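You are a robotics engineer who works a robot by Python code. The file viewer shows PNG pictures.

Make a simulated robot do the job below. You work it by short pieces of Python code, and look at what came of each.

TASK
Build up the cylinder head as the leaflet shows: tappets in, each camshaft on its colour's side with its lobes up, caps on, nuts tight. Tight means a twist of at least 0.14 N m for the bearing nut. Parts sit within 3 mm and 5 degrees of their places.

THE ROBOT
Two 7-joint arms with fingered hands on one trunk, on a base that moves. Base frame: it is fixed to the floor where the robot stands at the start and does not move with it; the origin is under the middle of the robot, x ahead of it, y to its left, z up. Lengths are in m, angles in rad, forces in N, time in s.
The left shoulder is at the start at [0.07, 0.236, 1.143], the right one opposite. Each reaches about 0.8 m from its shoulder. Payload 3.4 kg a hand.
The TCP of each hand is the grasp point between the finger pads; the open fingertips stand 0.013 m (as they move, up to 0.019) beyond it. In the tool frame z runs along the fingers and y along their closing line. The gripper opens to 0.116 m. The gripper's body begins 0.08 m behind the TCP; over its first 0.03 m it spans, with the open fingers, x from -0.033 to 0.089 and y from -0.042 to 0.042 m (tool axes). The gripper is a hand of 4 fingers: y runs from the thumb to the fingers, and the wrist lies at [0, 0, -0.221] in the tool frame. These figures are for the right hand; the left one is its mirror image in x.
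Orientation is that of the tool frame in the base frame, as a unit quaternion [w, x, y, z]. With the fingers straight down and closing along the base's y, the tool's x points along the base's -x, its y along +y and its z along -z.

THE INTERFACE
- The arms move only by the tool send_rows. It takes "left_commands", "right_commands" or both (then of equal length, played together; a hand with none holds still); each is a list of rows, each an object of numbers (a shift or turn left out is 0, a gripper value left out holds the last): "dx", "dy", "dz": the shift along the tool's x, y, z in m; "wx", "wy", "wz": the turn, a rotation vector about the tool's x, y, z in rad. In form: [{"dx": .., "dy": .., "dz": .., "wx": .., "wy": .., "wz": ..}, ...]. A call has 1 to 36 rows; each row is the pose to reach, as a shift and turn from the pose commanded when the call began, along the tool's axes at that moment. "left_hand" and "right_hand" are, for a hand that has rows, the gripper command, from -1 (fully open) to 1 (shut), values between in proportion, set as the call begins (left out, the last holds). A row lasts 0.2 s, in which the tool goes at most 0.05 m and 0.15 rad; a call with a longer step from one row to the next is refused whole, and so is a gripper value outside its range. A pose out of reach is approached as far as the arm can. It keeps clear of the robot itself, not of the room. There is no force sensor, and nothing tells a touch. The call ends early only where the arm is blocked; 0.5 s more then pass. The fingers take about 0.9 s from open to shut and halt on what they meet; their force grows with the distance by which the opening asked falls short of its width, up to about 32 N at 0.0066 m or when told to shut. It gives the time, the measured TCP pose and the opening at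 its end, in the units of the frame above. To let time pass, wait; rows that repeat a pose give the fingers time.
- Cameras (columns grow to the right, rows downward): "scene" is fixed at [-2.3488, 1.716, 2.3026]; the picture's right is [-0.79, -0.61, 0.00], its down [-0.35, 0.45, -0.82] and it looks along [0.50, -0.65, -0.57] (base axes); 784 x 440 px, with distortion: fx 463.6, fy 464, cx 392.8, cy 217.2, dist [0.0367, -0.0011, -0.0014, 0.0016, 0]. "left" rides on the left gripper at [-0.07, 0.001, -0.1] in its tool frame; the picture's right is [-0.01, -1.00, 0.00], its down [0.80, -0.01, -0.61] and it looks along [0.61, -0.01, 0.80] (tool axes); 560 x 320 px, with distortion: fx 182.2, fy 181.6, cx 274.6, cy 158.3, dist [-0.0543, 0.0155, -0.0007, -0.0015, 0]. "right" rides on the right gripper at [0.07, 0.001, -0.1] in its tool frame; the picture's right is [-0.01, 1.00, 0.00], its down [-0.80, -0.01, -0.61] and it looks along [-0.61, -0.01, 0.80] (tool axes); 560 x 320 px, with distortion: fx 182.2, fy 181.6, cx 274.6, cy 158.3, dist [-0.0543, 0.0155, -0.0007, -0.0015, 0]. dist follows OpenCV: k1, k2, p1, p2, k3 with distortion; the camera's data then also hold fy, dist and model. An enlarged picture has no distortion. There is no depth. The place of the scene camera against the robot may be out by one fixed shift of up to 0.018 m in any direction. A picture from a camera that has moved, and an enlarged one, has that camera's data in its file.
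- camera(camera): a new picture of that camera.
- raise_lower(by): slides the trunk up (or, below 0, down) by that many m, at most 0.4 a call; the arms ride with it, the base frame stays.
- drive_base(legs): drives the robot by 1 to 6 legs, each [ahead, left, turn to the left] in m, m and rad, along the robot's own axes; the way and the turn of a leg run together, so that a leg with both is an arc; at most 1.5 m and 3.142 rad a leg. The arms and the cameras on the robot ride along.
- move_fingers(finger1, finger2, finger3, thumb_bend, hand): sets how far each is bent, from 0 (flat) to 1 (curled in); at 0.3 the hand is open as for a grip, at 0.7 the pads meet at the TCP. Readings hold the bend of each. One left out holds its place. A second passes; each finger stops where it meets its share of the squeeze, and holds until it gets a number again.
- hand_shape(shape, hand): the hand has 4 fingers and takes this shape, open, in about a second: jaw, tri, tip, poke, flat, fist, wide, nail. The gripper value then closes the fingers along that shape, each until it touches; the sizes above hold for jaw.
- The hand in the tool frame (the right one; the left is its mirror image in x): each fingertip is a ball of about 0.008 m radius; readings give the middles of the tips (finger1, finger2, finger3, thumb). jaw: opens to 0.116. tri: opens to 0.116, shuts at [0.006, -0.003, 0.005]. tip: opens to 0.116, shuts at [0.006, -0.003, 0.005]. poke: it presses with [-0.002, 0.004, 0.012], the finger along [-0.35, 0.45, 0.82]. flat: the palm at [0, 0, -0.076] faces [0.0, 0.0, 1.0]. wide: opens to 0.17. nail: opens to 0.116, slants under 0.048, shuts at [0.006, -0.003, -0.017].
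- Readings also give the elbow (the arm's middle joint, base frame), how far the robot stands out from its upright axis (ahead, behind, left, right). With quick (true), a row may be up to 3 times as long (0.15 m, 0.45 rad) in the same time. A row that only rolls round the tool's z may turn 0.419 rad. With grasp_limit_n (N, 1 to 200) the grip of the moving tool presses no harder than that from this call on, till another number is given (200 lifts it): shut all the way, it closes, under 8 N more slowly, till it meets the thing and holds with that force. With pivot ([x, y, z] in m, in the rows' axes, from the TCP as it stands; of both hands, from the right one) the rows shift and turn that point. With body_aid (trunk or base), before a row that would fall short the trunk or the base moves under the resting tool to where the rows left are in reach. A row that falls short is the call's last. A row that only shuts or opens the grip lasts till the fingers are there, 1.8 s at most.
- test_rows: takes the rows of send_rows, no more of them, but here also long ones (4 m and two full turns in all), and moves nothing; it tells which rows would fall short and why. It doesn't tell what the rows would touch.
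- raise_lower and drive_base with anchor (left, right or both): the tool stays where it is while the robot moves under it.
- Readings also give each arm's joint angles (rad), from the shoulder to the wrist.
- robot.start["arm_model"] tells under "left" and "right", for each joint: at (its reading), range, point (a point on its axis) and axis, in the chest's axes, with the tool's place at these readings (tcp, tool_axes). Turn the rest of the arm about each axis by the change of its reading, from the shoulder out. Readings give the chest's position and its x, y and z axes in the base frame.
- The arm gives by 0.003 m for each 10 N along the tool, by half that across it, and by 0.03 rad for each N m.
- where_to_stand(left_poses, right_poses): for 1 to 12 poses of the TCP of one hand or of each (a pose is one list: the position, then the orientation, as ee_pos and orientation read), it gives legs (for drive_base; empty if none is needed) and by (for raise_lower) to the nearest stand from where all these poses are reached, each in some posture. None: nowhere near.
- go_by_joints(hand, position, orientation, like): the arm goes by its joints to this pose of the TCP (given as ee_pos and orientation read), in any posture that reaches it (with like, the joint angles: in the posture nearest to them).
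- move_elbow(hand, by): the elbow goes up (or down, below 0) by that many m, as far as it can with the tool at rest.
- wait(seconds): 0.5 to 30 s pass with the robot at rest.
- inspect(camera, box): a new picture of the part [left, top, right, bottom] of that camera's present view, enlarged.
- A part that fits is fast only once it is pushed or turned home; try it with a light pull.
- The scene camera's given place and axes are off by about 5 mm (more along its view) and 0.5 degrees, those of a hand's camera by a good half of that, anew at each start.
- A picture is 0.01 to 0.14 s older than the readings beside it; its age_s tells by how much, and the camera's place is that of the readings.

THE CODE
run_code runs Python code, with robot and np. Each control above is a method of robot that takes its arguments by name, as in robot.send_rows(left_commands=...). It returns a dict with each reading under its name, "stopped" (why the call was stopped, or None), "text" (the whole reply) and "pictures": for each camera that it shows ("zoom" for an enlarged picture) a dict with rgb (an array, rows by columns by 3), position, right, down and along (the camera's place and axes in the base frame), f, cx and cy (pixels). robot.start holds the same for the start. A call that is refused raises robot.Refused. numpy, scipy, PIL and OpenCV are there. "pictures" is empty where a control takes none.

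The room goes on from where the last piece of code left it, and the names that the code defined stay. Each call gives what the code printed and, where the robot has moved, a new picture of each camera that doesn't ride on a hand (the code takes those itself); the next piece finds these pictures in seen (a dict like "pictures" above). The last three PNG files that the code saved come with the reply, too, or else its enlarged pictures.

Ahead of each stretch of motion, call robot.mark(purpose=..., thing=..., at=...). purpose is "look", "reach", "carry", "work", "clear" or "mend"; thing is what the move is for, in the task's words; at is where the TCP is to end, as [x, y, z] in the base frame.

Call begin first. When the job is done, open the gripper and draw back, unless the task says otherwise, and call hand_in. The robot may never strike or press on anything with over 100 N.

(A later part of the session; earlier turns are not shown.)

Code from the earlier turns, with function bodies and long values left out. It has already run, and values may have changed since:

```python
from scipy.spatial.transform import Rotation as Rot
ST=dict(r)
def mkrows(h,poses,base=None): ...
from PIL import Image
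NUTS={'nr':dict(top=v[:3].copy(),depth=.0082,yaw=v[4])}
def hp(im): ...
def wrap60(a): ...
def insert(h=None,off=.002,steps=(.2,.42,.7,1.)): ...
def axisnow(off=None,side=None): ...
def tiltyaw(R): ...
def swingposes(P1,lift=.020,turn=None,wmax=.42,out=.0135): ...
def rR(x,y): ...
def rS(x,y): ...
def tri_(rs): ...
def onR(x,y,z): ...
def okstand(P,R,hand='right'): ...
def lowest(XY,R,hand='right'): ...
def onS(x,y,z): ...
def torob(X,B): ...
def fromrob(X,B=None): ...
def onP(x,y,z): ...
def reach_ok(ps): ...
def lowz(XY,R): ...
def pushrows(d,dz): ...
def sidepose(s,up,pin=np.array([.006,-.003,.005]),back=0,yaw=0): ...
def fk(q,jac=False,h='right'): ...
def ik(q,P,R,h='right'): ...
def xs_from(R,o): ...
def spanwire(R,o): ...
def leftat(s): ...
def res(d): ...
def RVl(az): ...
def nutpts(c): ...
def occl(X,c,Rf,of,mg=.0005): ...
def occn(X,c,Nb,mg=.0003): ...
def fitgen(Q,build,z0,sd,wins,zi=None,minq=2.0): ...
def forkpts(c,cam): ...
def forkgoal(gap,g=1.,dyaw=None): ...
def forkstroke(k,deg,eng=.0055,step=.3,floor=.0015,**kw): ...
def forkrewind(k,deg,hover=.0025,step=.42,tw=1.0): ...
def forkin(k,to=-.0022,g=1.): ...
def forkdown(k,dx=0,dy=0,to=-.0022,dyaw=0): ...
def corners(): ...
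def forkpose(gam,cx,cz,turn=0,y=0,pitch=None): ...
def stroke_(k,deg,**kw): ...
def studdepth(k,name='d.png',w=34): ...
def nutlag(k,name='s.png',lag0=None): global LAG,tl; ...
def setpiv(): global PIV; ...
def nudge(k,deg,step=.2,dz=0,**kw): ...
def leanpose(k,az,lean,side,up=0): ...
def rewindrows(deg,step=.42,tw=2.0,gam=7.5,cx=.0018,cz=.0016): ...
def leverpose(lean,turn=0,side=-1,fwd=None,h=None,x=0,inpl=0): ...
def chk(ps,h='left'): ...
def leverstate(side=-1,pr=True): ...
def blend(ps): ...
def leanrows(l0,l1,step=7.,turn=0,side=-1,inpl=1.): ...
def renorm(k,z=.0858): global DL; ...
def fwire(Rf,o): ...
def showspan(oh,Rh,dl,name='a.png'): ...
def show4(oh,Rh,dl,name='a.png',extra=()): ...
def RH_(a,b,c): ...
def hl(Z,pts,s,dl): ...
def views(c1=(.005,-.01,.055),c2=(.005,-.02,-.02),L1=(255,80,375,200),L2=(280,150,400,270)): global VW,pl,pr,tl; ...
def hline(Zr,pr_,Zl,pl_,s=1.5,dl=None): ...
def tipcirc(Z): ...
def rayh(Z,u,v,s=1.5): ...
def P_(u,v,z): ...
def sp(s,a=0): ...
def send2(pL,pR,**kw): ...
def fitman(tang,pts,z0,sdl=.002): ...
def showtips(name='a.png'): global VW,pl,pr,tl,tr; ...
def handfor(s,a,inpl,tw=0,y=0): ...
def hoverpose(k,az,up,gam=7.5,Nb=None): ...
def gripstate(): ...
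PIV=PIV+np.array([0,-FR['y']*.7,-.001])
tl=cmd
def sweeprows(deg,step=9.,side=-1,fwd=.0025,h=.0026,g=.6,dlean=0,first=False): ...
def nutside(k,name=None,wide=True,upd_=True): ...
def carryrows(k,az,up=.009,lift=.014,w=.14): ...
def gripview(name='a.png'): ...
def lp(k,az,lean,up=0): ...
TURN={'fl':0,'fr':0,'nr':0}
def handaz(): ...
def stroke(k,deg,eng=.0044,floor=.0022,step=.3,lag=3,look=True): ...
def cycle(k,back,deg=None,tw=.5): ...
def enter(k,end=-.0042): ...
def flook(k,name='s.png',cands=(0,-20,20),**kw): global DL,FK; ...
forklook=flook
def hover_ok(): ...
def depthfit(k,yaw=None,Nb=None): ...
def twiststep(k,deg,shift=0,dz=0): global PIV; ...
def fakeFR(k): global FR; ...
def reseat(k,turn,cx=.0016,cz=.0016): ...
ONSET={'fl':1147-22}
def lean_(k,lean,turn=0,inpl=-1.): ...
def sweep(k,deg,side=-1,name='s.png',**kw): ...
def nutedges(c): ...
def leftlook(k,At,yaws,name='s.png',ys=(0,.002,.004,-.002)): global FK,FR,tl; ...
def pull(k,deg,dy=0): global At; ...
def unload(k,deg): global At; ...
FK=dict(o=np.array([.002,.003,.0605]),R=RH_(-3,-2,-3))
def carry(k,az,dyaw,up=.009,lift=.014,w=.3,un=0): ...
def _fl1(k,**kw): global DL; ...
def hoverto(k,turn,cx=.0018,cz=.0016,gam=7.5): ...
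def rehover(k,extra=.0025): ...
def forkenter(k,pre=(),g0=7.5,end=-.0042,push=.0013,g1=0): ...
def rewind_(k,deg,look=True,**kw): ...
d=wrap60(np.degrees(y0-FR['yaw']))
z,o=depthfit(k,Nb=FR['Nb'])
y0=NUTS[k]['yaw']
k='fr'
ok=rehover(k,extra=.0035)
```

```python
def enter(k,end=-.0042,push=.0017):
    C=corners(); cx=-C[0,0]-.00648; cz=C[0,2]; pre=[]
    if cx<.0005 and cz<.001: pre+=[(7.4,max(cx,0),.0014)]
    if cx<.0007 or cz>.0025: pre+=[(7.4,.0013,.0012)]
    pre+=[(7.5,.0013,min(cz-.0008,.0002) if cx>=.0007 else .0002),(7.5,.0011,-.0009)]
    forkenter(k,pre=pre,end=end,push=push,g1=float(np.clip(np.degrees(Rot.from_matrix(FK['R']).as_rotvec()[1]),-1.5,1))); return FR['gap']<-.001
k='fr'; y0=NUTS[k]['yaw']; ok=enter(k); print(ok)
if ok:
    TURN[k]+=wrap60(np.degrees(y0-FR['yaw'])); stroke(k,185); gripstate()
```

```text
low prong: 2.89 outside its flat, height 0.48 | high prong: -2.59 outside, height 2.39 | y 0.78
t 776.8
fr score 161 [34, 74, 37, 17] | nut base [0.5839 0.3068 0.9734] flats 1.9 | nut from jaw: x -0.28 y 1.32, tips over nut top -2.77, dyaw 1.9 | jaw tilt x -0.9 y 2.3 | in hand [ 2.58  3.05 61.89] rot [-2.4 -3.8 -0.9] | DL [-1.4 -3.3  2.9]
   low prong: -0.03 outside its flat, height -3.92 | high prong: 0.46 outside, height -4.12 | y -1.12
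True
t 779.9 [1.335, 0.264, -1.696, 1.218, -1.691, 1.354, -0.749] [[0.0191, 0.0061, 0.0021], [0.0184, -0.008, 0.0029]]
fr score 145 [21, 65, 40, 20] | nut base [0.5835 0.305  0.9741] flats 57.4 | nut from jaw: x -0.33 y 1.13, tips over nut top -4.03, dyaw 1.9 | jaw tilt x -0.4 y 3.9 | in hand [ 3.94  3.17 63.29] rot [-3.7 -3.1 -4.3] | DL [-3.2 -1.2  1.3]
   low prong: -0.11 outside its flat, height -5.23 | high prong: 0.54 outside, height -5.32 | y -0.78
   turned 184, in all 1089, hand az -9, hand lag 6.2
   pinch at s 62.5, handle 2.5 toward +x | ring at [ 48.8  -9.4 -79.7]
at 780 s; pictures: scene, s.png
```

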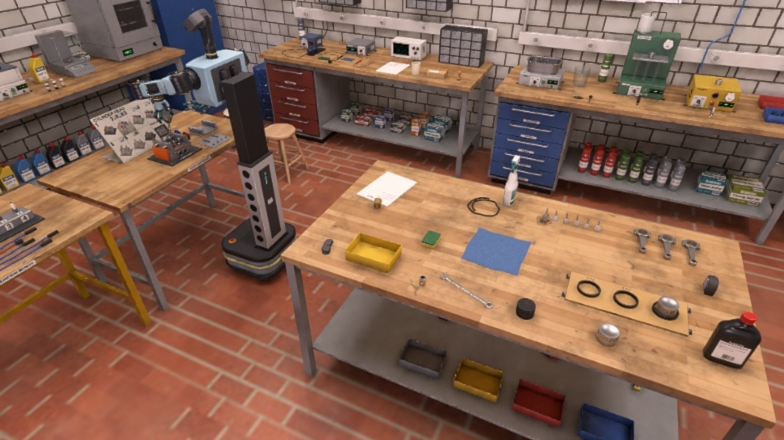

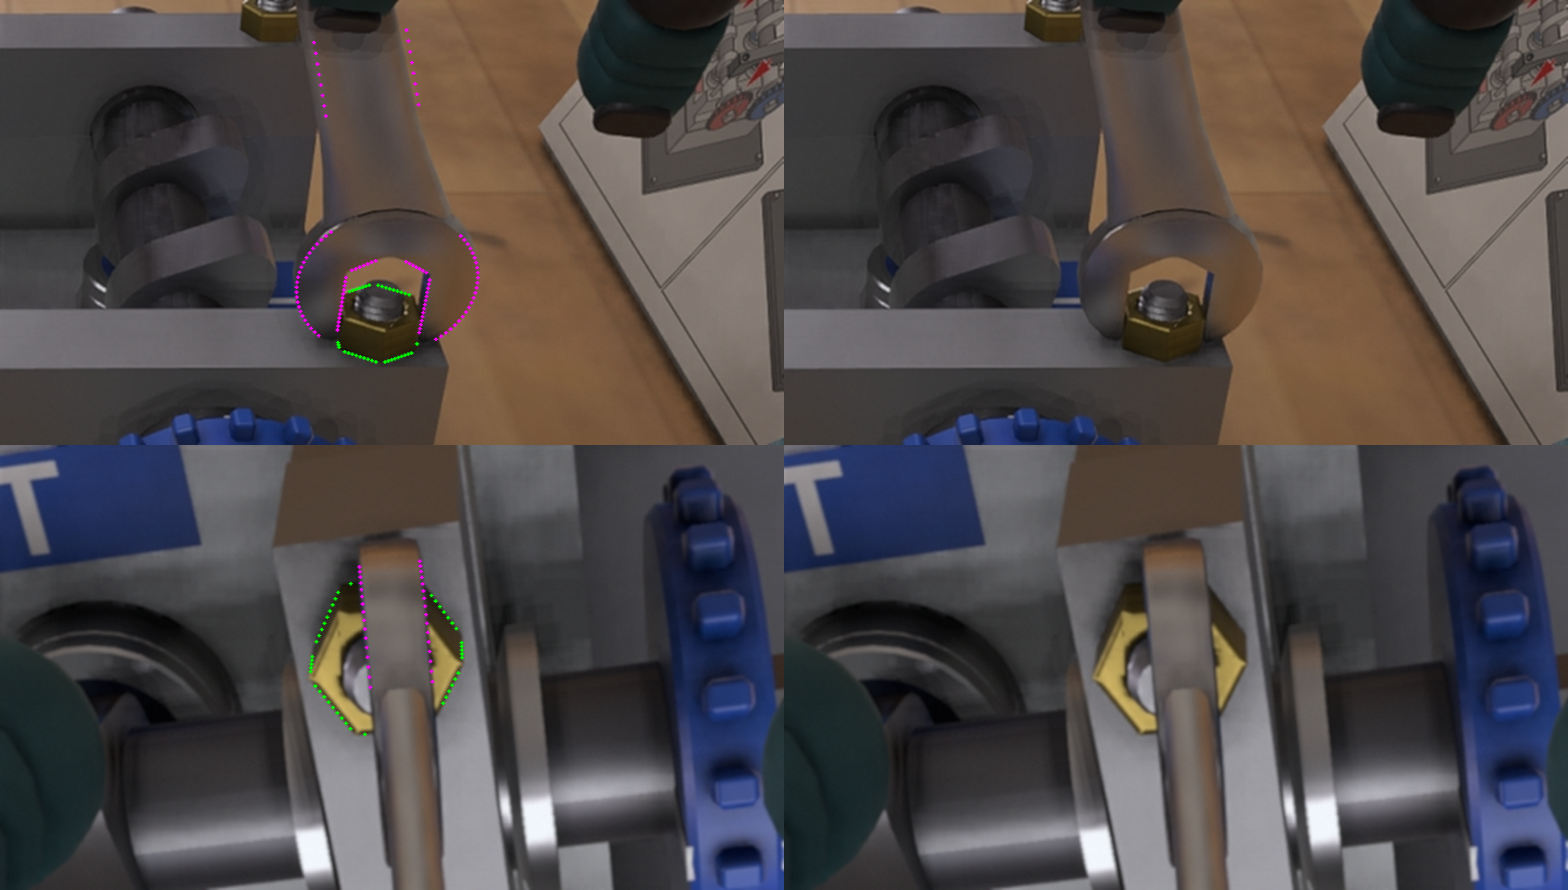

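```python
k='fr'; z,o=depthfit(k,Nb=FR['Nb']); Image.fromarray(o).save('d.png')
setpiv(); print(PIV); l=twiststep(k,52)
```

```text
fr depth [10.03 10.03 10.03 10.01 10.02] counted 9.99 [18, 23, 24] flats 56.5 [0.5835 0.3048 0.9743]
[0.0031 0.0047 0.0754]
lag 8.6 | flats 7.7 | hand az -60.9 | score 36 | nut in hand [ 3.4  5.2 75.5] | tips [[0.0191, 0.0061, 0.0021], [0.0184, -0.008, 0.0029]]
   t 781.4 turned 49.6, in all 1139
at 781 s; pictures: scene, d.png, s.png
```

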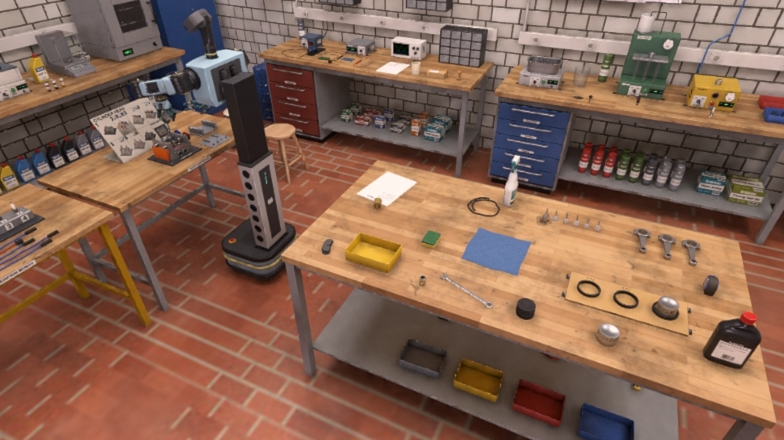

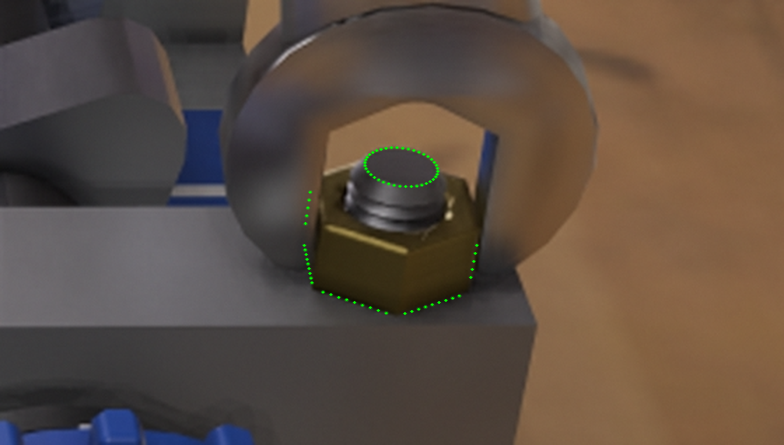

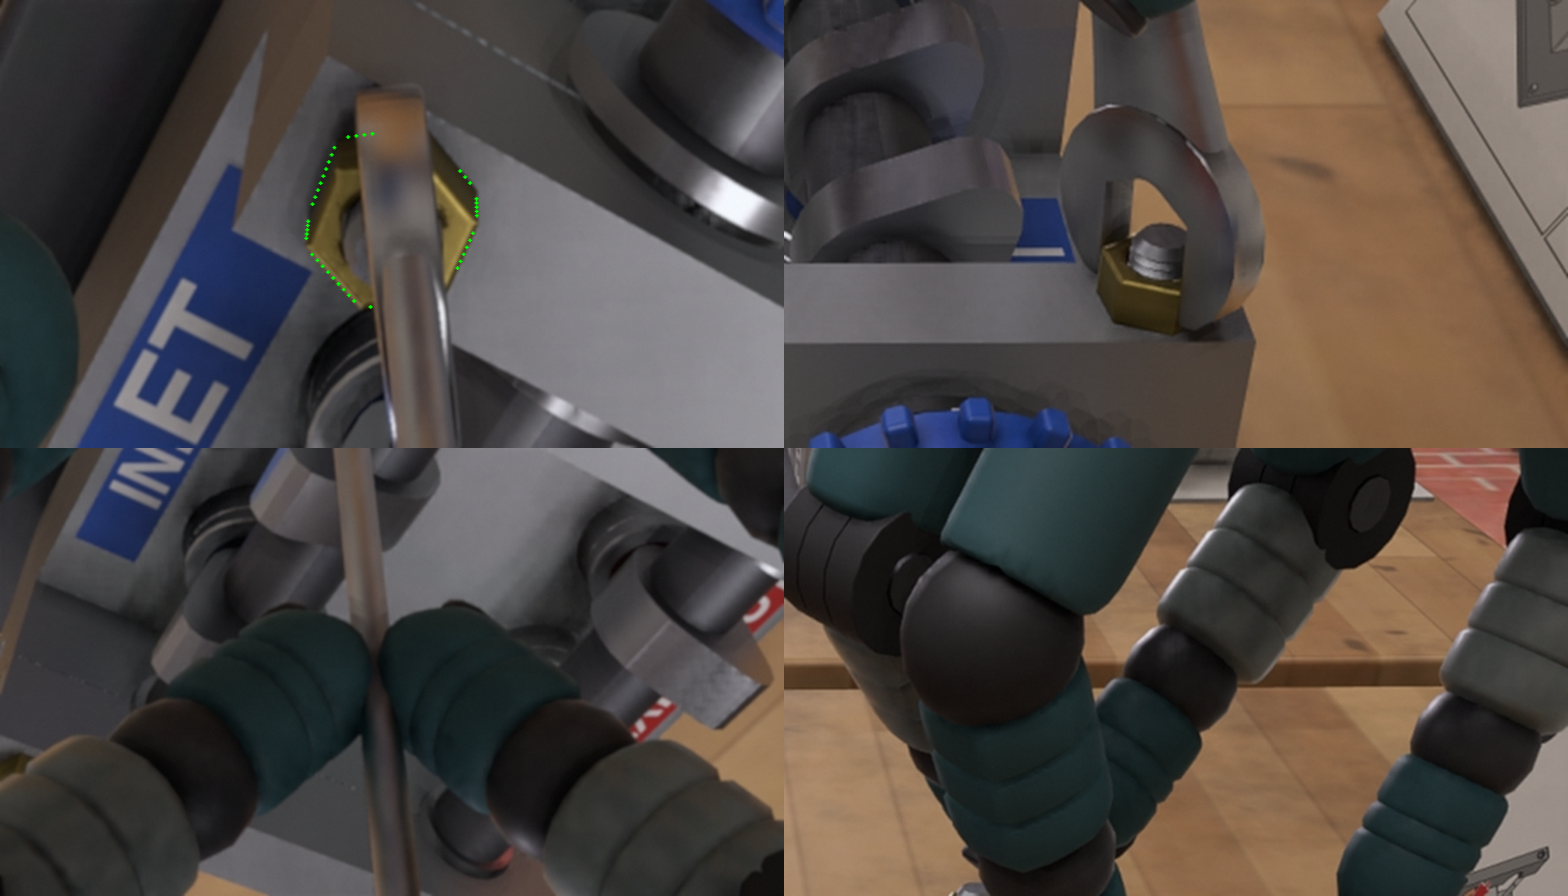

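```python
k='fr'; forklook(k); corners(); gripstate(); z,o=depthfit(k,Nb=FR['Nb'])
ps=[leverpose(38*s,0,inpl=-(1-s),h=.0019+.0008*s,fwd=.0022*s) for s in (0,.33,.66,1)]+[leverpose(38,-t) for t in (20,40,60,70,80,90,100)]
r=robot.test_rows(left_commands=mkrows('left',ps,tl)); print(r['text'][:700])
for q in chk(ps): print(np.round(q,2))
```

```text
fr score 151 [21, 64, 40, 27] | nut base [0.5835 0.3053 0.9737] flats 7.4 | nut from jaw: x 0.01 y 1.09, tips over nut top -3.74, dyaw 2.7 | jaw tilt x -0.4 y 3.5 | in hand [ 3.83  3.74 62.9 ] rot [-3.5 -3.  -5.6] | DL [-3.1 -1.3  1.9]
   low prong: 0.22 outside its flat, height -4.93 | high prong: 0.21 outside, height -5.03 | y -0.78
   pinch at s 62.2, handle 2.2 toward +x | ring at [ 48.5  -9.  -80.2]
fr depth [10.21 10.22 10.22 10.19 10.19] counted 9.99 [17, 23, 22] flats 7.5 [0.5837 0.3058 0.9735]
every row is in reach
left fingertips at the last pose, as now bent (base frame): [[0.462, 0.425, 1.048], [0.48, 0.465, 1.041], [0.474, 0.474, 1.032], [0.436, 0.463, 1.015]]
[ 1.34  0.27 -1.71  1.21 -1.65  1.34 -1.63]
[ 1.4   0.23 -1.82  1.38 -1.84  1.34 -1.36]
[ 1.42  0.14 -1.93  1.46 -2.01  1.41 -1.12]
[ 1.4  -0.01 -2.04  1.44 -2.15  1.52 -0.93]
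[ 1.49  0.13 -2.14  1.72 -2.3   1.37 -1.05]
[ 1.58  0.28 -2.25  1.91 -2.48  1.16 -1.21]
[ 1.67  0.42 -2.38  2.   -2.66  0.87 -1.42]
[ 1.72  0.48 -2.45  2.01 -2.73  0.7  -1.54]
[ 1.77  0.51 -2.51  1.98 -2.78  0.51 -1.65]
[ 1.82  0.52 -2.58  1.92 -2.82  0.31 -1.75]
[ 1.85  0.5  -2.63  1.84 -2.87  0.11 -1.84]
at 781 s; pictures: scene, s.png
```

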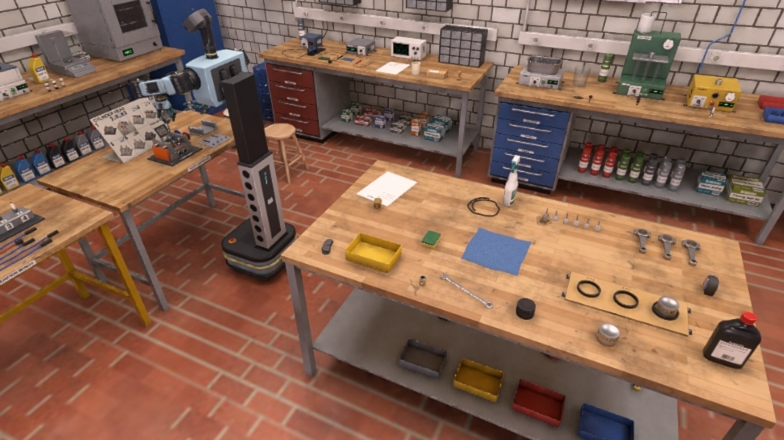

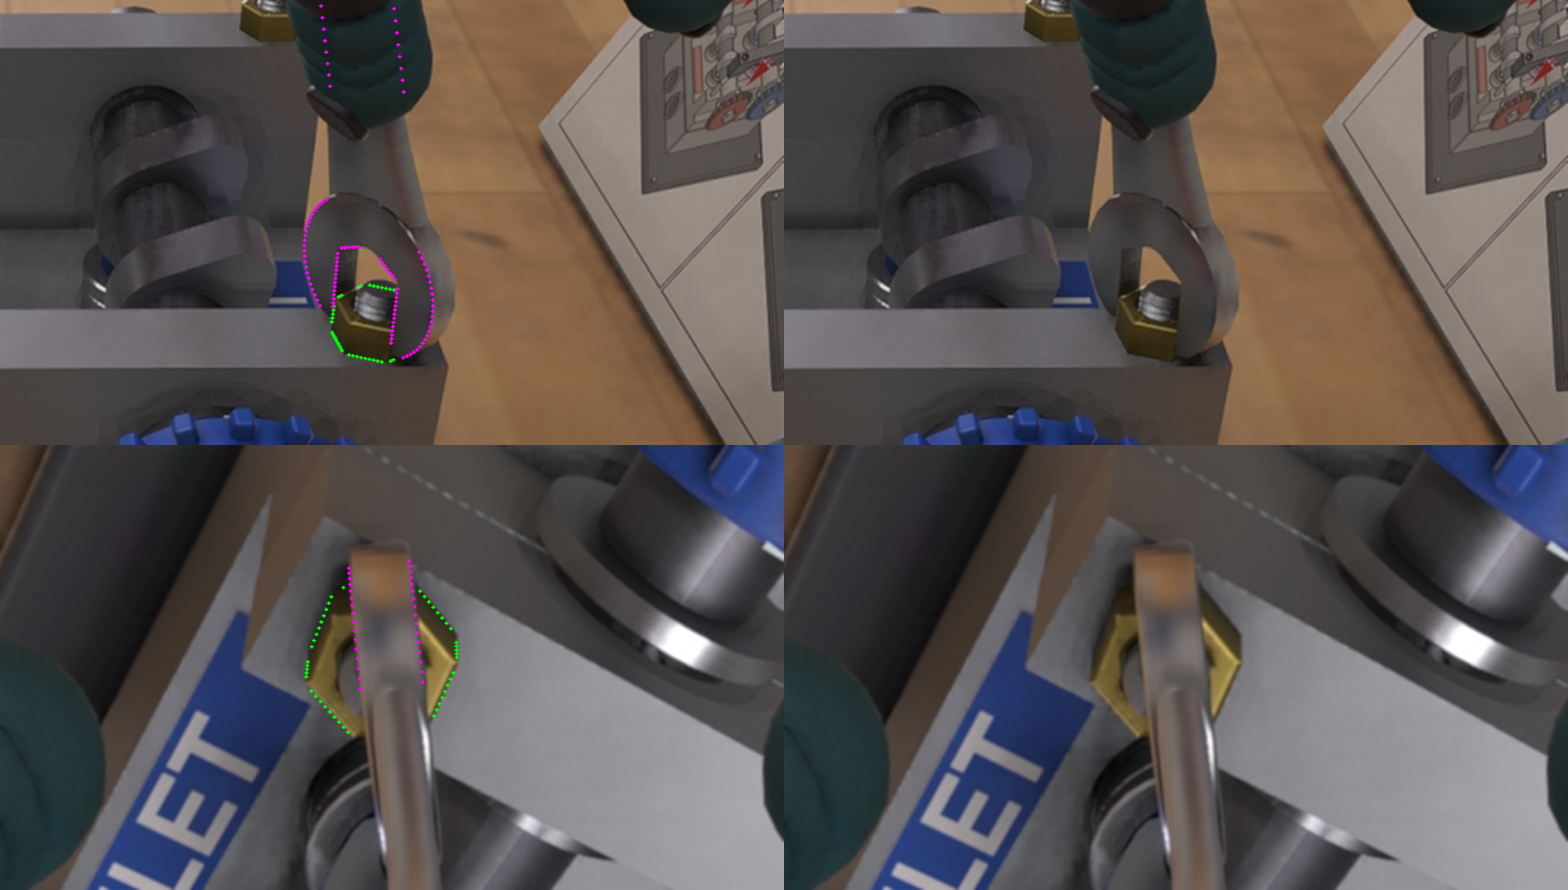

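```python
k='fr'; ONSET[k]=1136; NUTS[k]['depth']=.0102
print(lean_(k,38)); gripstate()
```

```text
every row is in reach
783.2 [1.393, 0.003, -2.021, 1.452, -2.162, 1.527, -0.934]
fr score 127 [17, 62, 29, 18] | nut base [0.584  0.3072 0.9724] flats 7.3 | nut from jaw: x 0.71 y 2.73, tips over nut top -2.28, dyaw 0.9 | jaw tilt x 1.1 y 34.7 | in hand [ 2.68  2.95 61.69] rot [-3.2 -2.4 -3.9] | DL [-1.9 -3.9  3.4]
   lever: tips x -0.62 fwd 0.26 h 3.23 | lean 37.3 toward -143 | jaw lag 0.9, hand lag 2.7 | jaw x-axis dips -1.4, hand x-axis dips -5.6 | flats 7.3 | tips y [0.0061, -0.008]
True
   pinch at s 61.4, handle 0.1 toward +x | ring at [ 45.9  -7.9 -82. ]
at 783 s; pictures: scene, s.png
```

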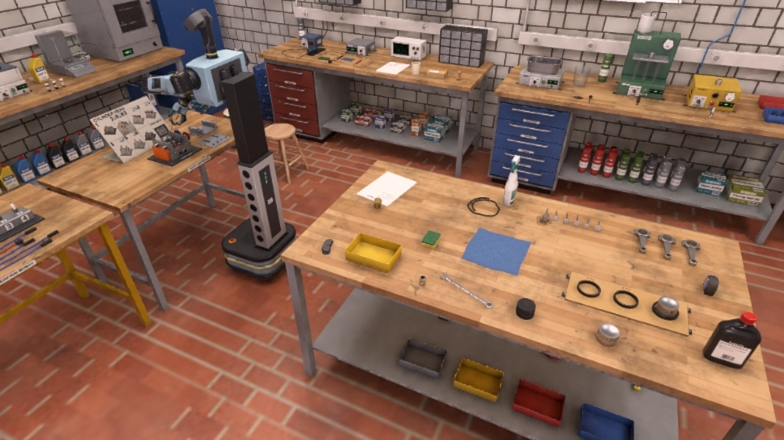

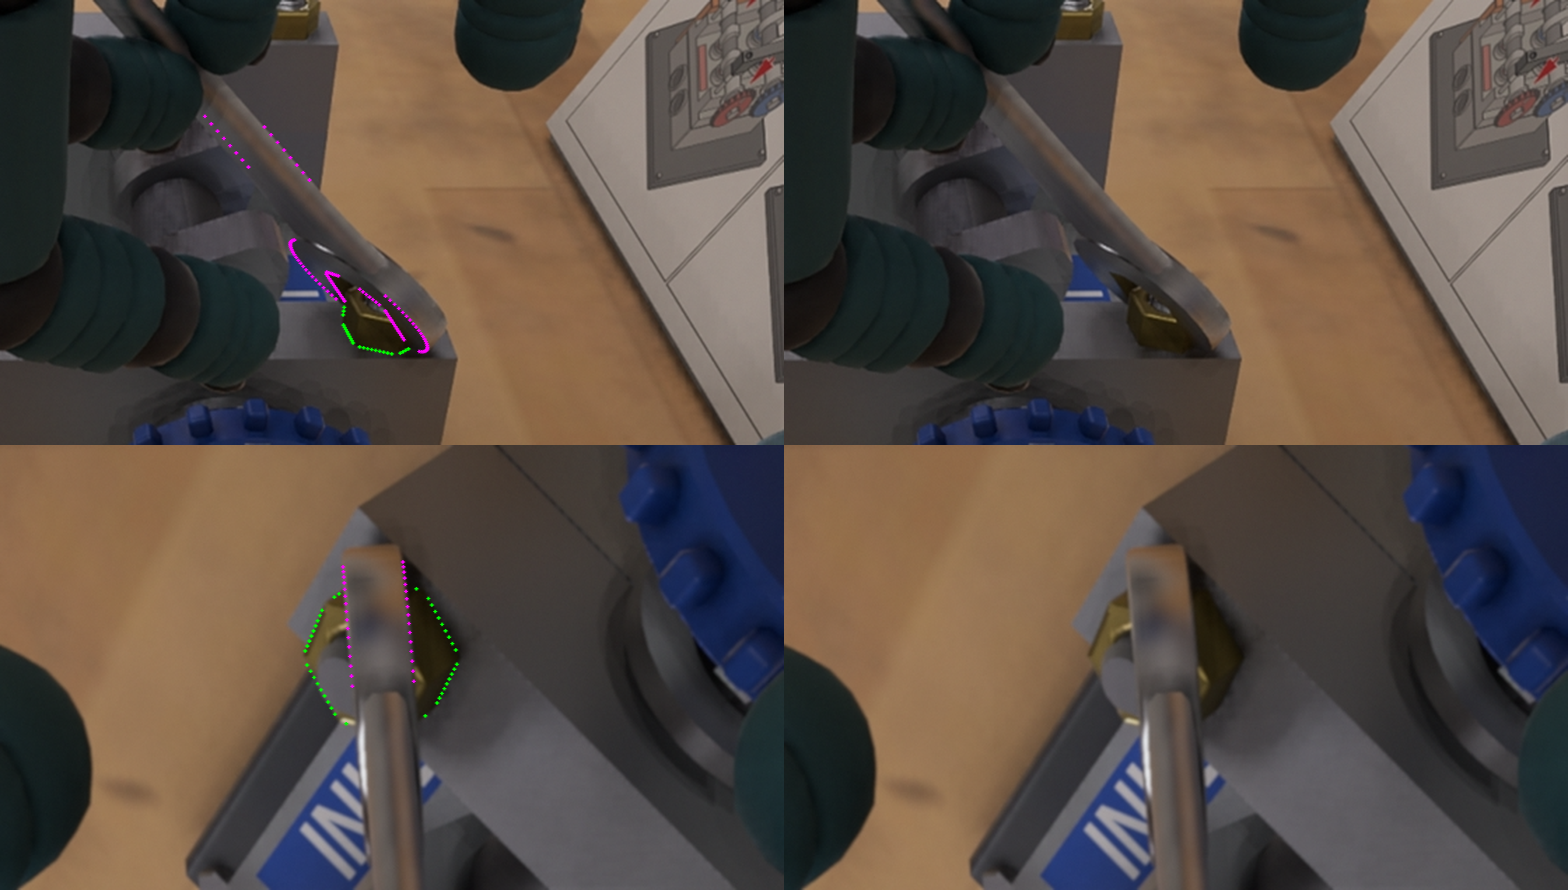

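```python
k='fr'; S=sweep(k,42,g=.9,first=True,fwd=.0023); gripstate(); print(tl[1].T@(FR['Nb']-tl[0]), tl[1].T@(FR['axis']-tl[0]))
```

```text
t 785.0 [1.581, 0.304, -2.244, 1.923, -2.494, 1.138, -1.26]
fr score 93 [19, 34, 32, 9] | nut base [0.5834 0.3069 0.9714] flats 30.7 | nut from jaw: x 9.07 y 2.71, tips over nut top 1.38, dyaw 7.1 | jaw tilt x -1.3 y 34.9 | in hand [-2.99  4.57 59.29] rot [-3.7 -5.5 -5.1] | DL [ 0.5 -2.   2.2]
   lever: tips x -9.15 fwd -0.83 h 6.89 | lean 37.2 toward -179 | jaw lag 7.1, hand lag 8.0 | jaw x-axis dips 1.6, hand x-axis dips -5.8 | flats 30.7 | tips y [0.0061, -0.008]
   nut turned 36.6 of 42.0, 39 past seat | hand off its aim (mm) [-1.13  0.31  0.29] | jaw direction 22.82
   pinch at s 61.1, handle -2.8 toward +x | ring at [ 47.9  -8.6 -81.7]
[ 0.0063 -0.001   0.0782] [0.0044 0.0006 0.0764]
at 785 s; pictures: scene, s.png
```

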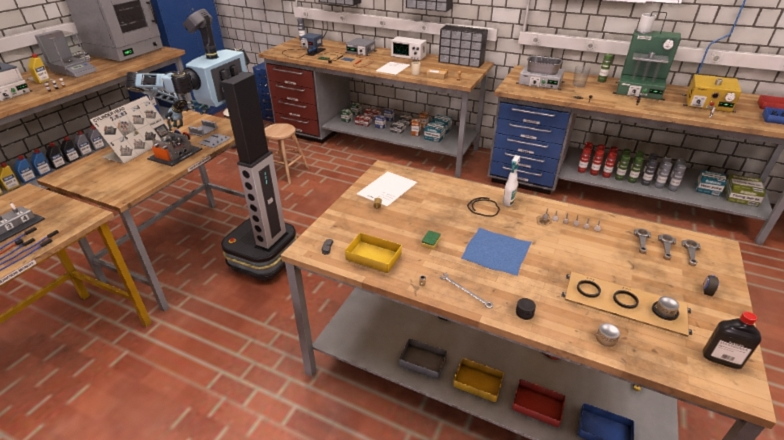

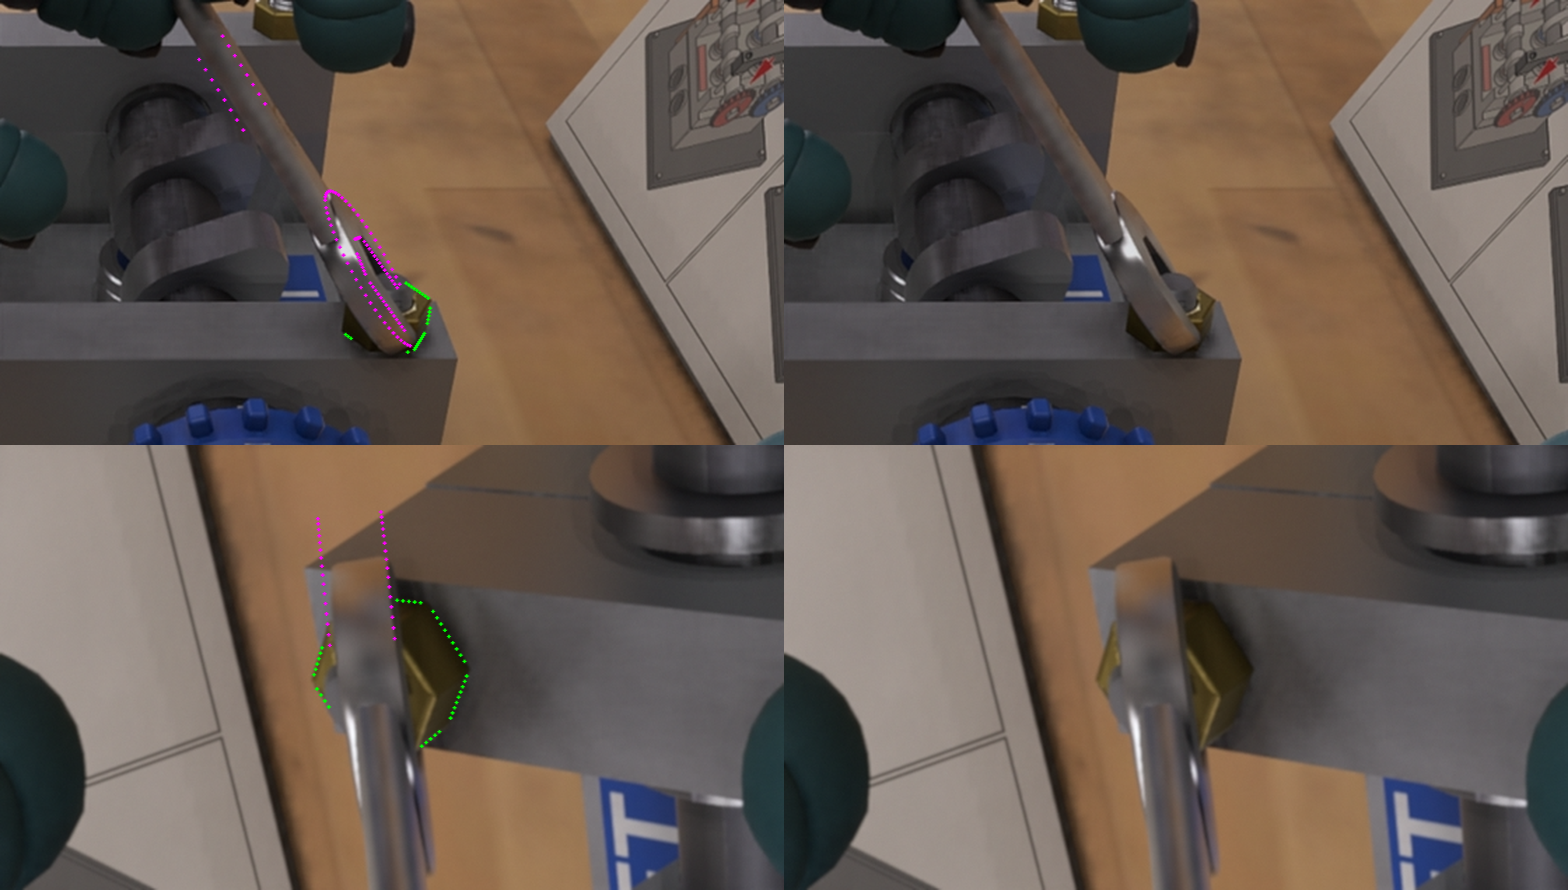

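```python
k='fr'; print(FK.keys())
FK['o']=np.array([2.68,2.95,61.69])*1e-3; FK['R']=Rot.from_rotvec(np.radians([-3.2,-2.4,-4.5])).as_matrix()
At=leftlook(k,np.array([.0035,.001,.075]),[NUTS[k]['yaw']]); leverstate(); print(At)
```

```text
dict_keys(['o', 'R'])
left only: jaw score 20 nut [32, 7] | jaw in hand [ 6.8  3.8 60.5] twist -4.2 | nut in hand [ 3.8  0.6 74.9], direction 22.89 | nut off jaw plane -2.48
   lever: tips x 2.10 fwd 1.78 h 5.38 | lean 38.5 toward -179 | jaw lag 5.7, hand lag 8.6 | jaw x-axis dips -2.7, hand x-axis dips -5.8 | flats 31.3 | tips y [0.0061, -0.008]
[0.0038 0.0006 0.0749]
at 785 s; pictures: s.png
```

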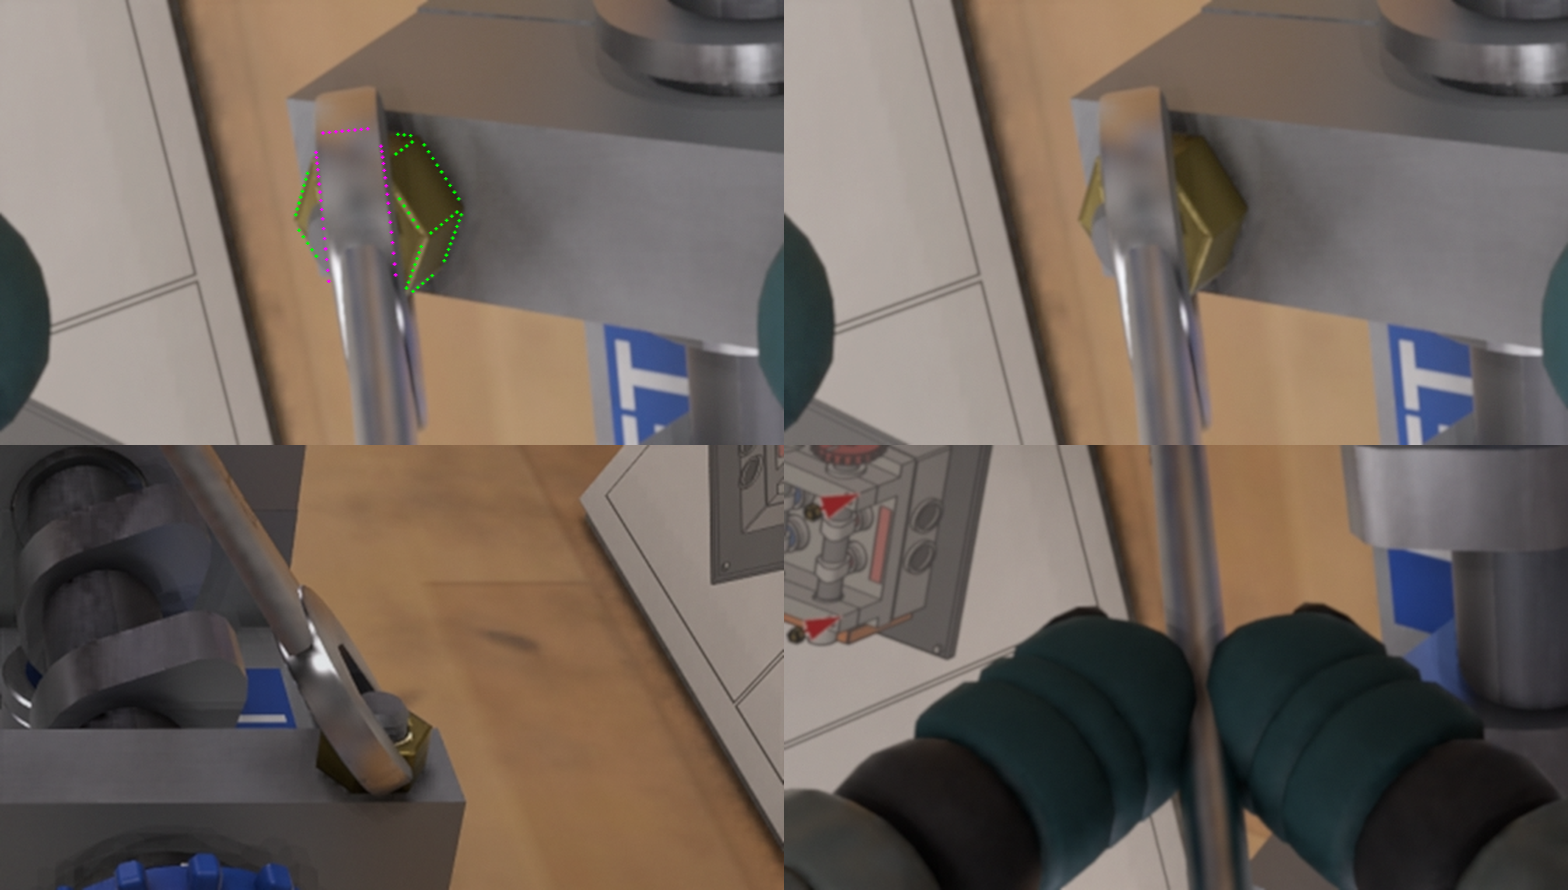

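```python
k='fr'
def fixFK(): FK['o']=np.array([2.9,3.6,61.6])*1e-3; FK['R']=Rot.from_rotvec(np.radians([-3.3,-2.4,-4.3])).as_matrix()
fixFK(); d=pull(k,9)
```

```text
left only: jaw score 21 nut [29, 3] | jaw in hand [ 8.5  1.9 60.5] twist -14.9 | nut in hand [ 3.8  1.3 74.9], direction 22.89 | nut off jaw plane -0.46
   lever: tips x 4.69 fwd -0.27 h 3.89 | lean 36.9 toward 174 | jaw lag -2.7, hand lag 9.9 | jaw x-axis dips 2.2, hand x-axis dips -5.8 | flats 23.8 | tips y [0.006, -0.008]
   t 786.0 nut turned 7.5 of 9.0, 47 past seat | hand gave -0.02 mm (camera), [-0.1 -1.3  0.2] (readings) [1.635, 0.361, -2.311, 1.977, -2.567, 1.018, -1.337]
at 786 s; pictures: scene, s.png
```

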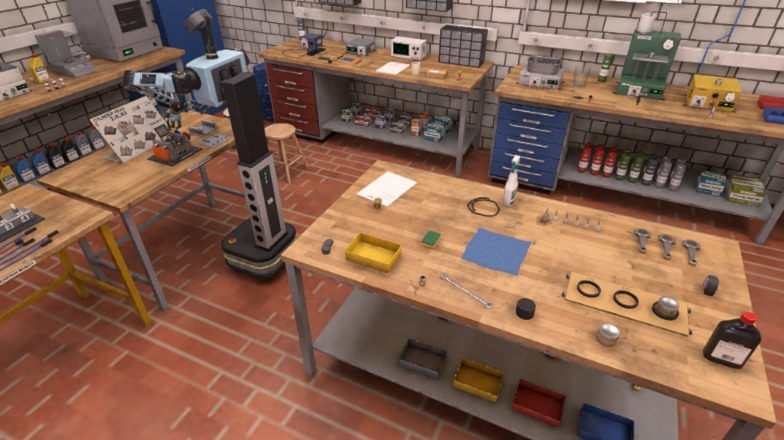

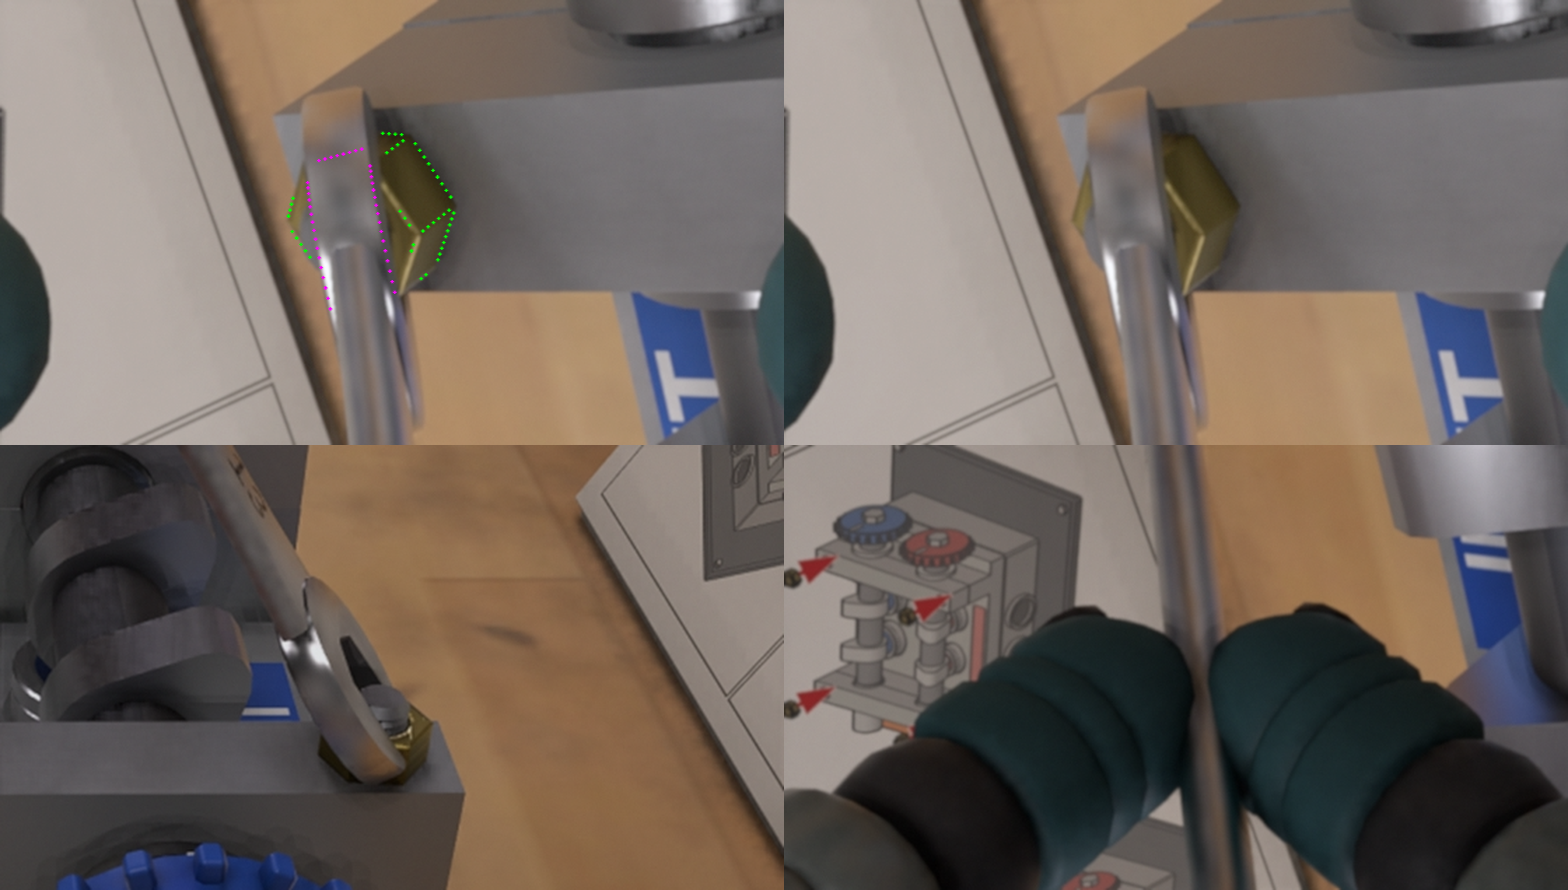

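```python
k='fr'; fixFK(); d=pull(k,9)
```

```text
left only: jaw score 20 nut [26, 4] | jaw in hand [ 7.9  1.7 60.5] twist -16.3 | nut in hand [ 4.1  0.8 74.8], direction 22.98 | nut off jaw plane -0.57
   lever: tips x 3.63 fwd -0.13 h 3.86 | lean 36.6 toward 164 | jaw lag -3.5, hand lag 10.0 | jaw x-axis dips 3.6, hand x-axis dips -5.7 | flats 14.5 | tips y [0.006, -0.008]
   t 787.3 nut turned 9.4 of 9.0, 56 past seat | hand gave 0.32 mm (camera), [-1.   1.1 -0.3] (readings) [1.611, 0.482, -2.295, 2.005, -2.646, 0.913, -1.527]
at 787 s; pictures: scene, s.png
```

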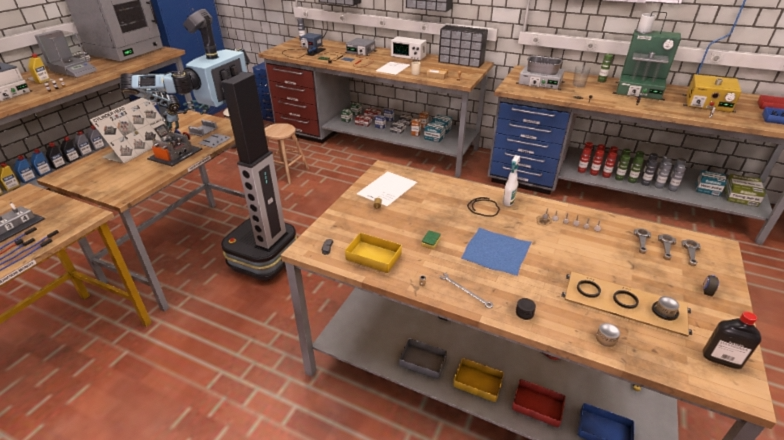

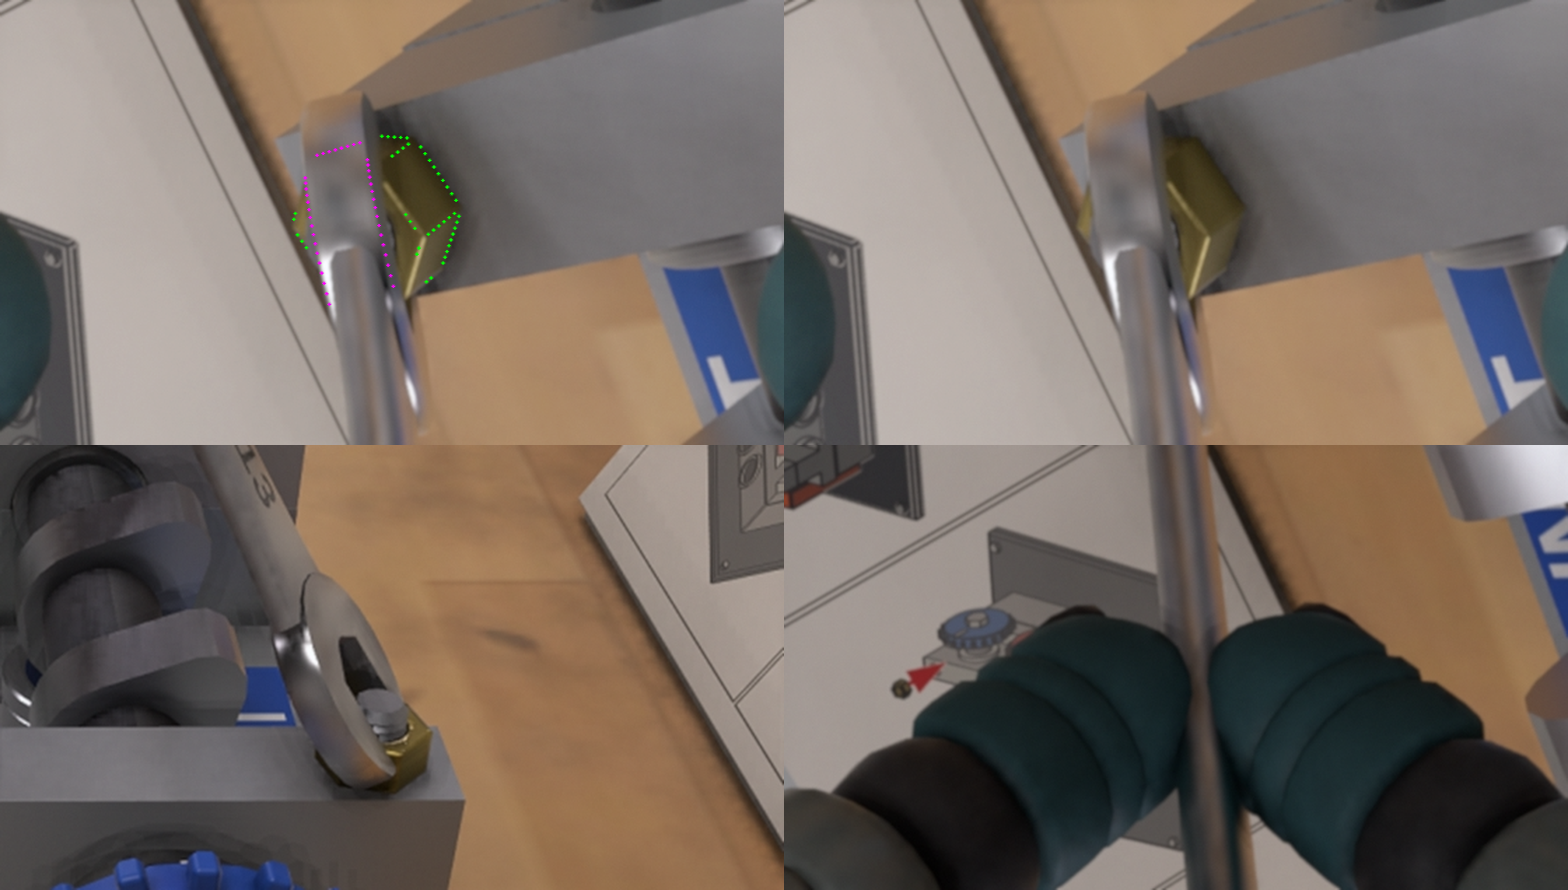

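```python
k='fr'; fixFK(); d=pull(k,9,dy=-.0005)
```

```text
left only: jaw score 16 nut [24, 12] | jaw in hand [ 7.7  4.4 60.5] twist -14.2 | nut in hand [ 6.1  1.6 73.9], direction 23.65 | nut off jaw plane -2.19
   lever: tips x 0.72 fwd 1.99 h 4.29 | lean 39.0 toward 161 | jaw lag 4.1, hand lag 15.3 | jaw x-axis dips 2.8, hand x-axis dips -5.9 | flats 10.7 | tips y [0.007, -0.008]
   t 788.4 nut turned 3.7 of 9.0, 60 past seat | hand gave 2.41 mm (camera), [-1.  -1.6 -0.3] (readings) [1.593, 0.585, -2.278, 2.012, -2.669, 0.791, -1.735]
at 788 s; pictures: scene, s.png
```

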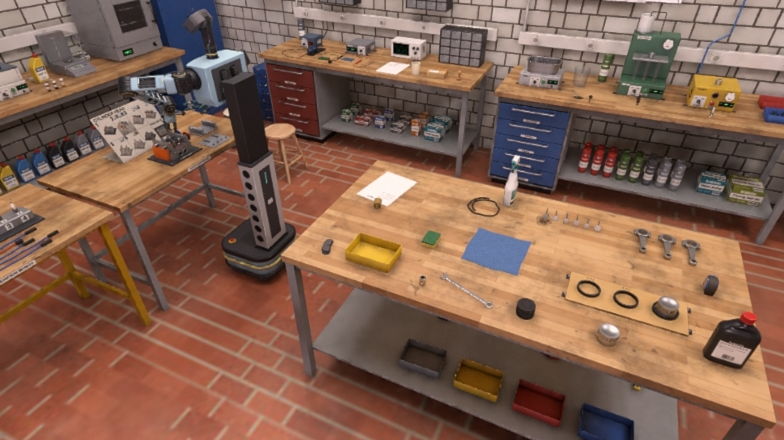

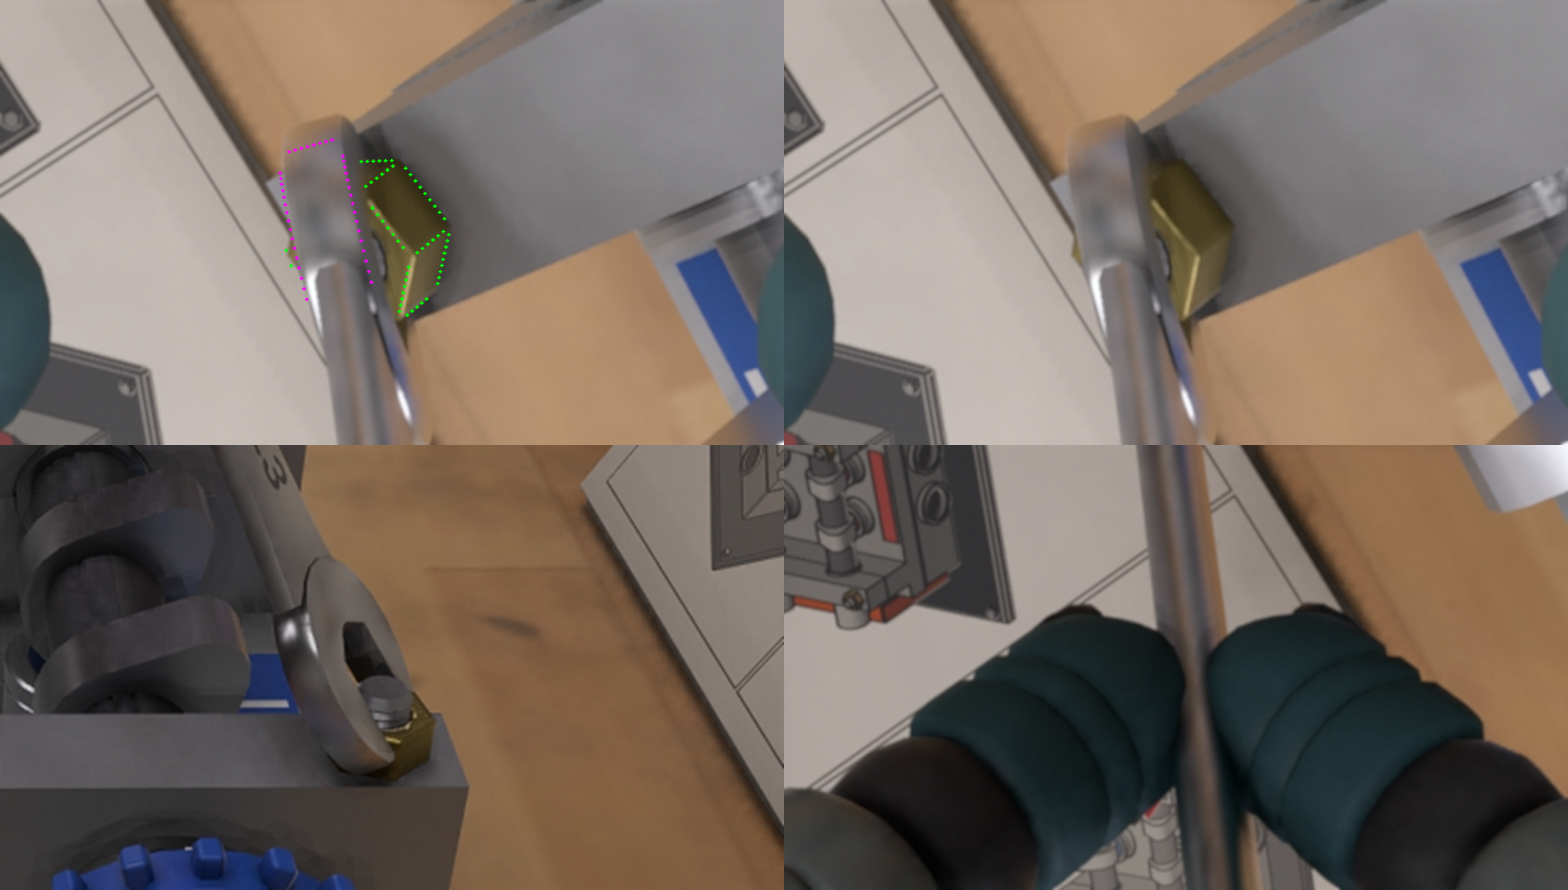

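```python
k='fr'; fixFK(); unload(k,11); print(ST['left_fingertips'])
```

```text
left only: jaw score 26 nut [28, 6] | jaw in hand [ 1.7  4.5 60.5] twist -5.7 | nut in hand [ 2.3  1.8 75.5], direction 22.40 | nut off jaw plane -1.75
   lever: tips x -2.36 fwd 0.54 h 5.31 | lean 38.3 toward 161 | jaw lag 3.5, hand lag 4.7 | jaw x-axis dips 2.3, hand x-axis dips -5.8 | flats 11.3 | tips y [0.0061, -0.008]
   t 789.9 nut went back 0.5 | hand sprang 4.52 mm (camera), [1.9 1.5 1. ] (readings)
[[-0.0196, 0.0288, 0.0033], [0.0189, 0.0061, 0.0027], [0.0184, -0.008, 0.0029], [-0.0195, -0.0284, 0.0054]]
at 790 s; pictures: scene, s.png
```

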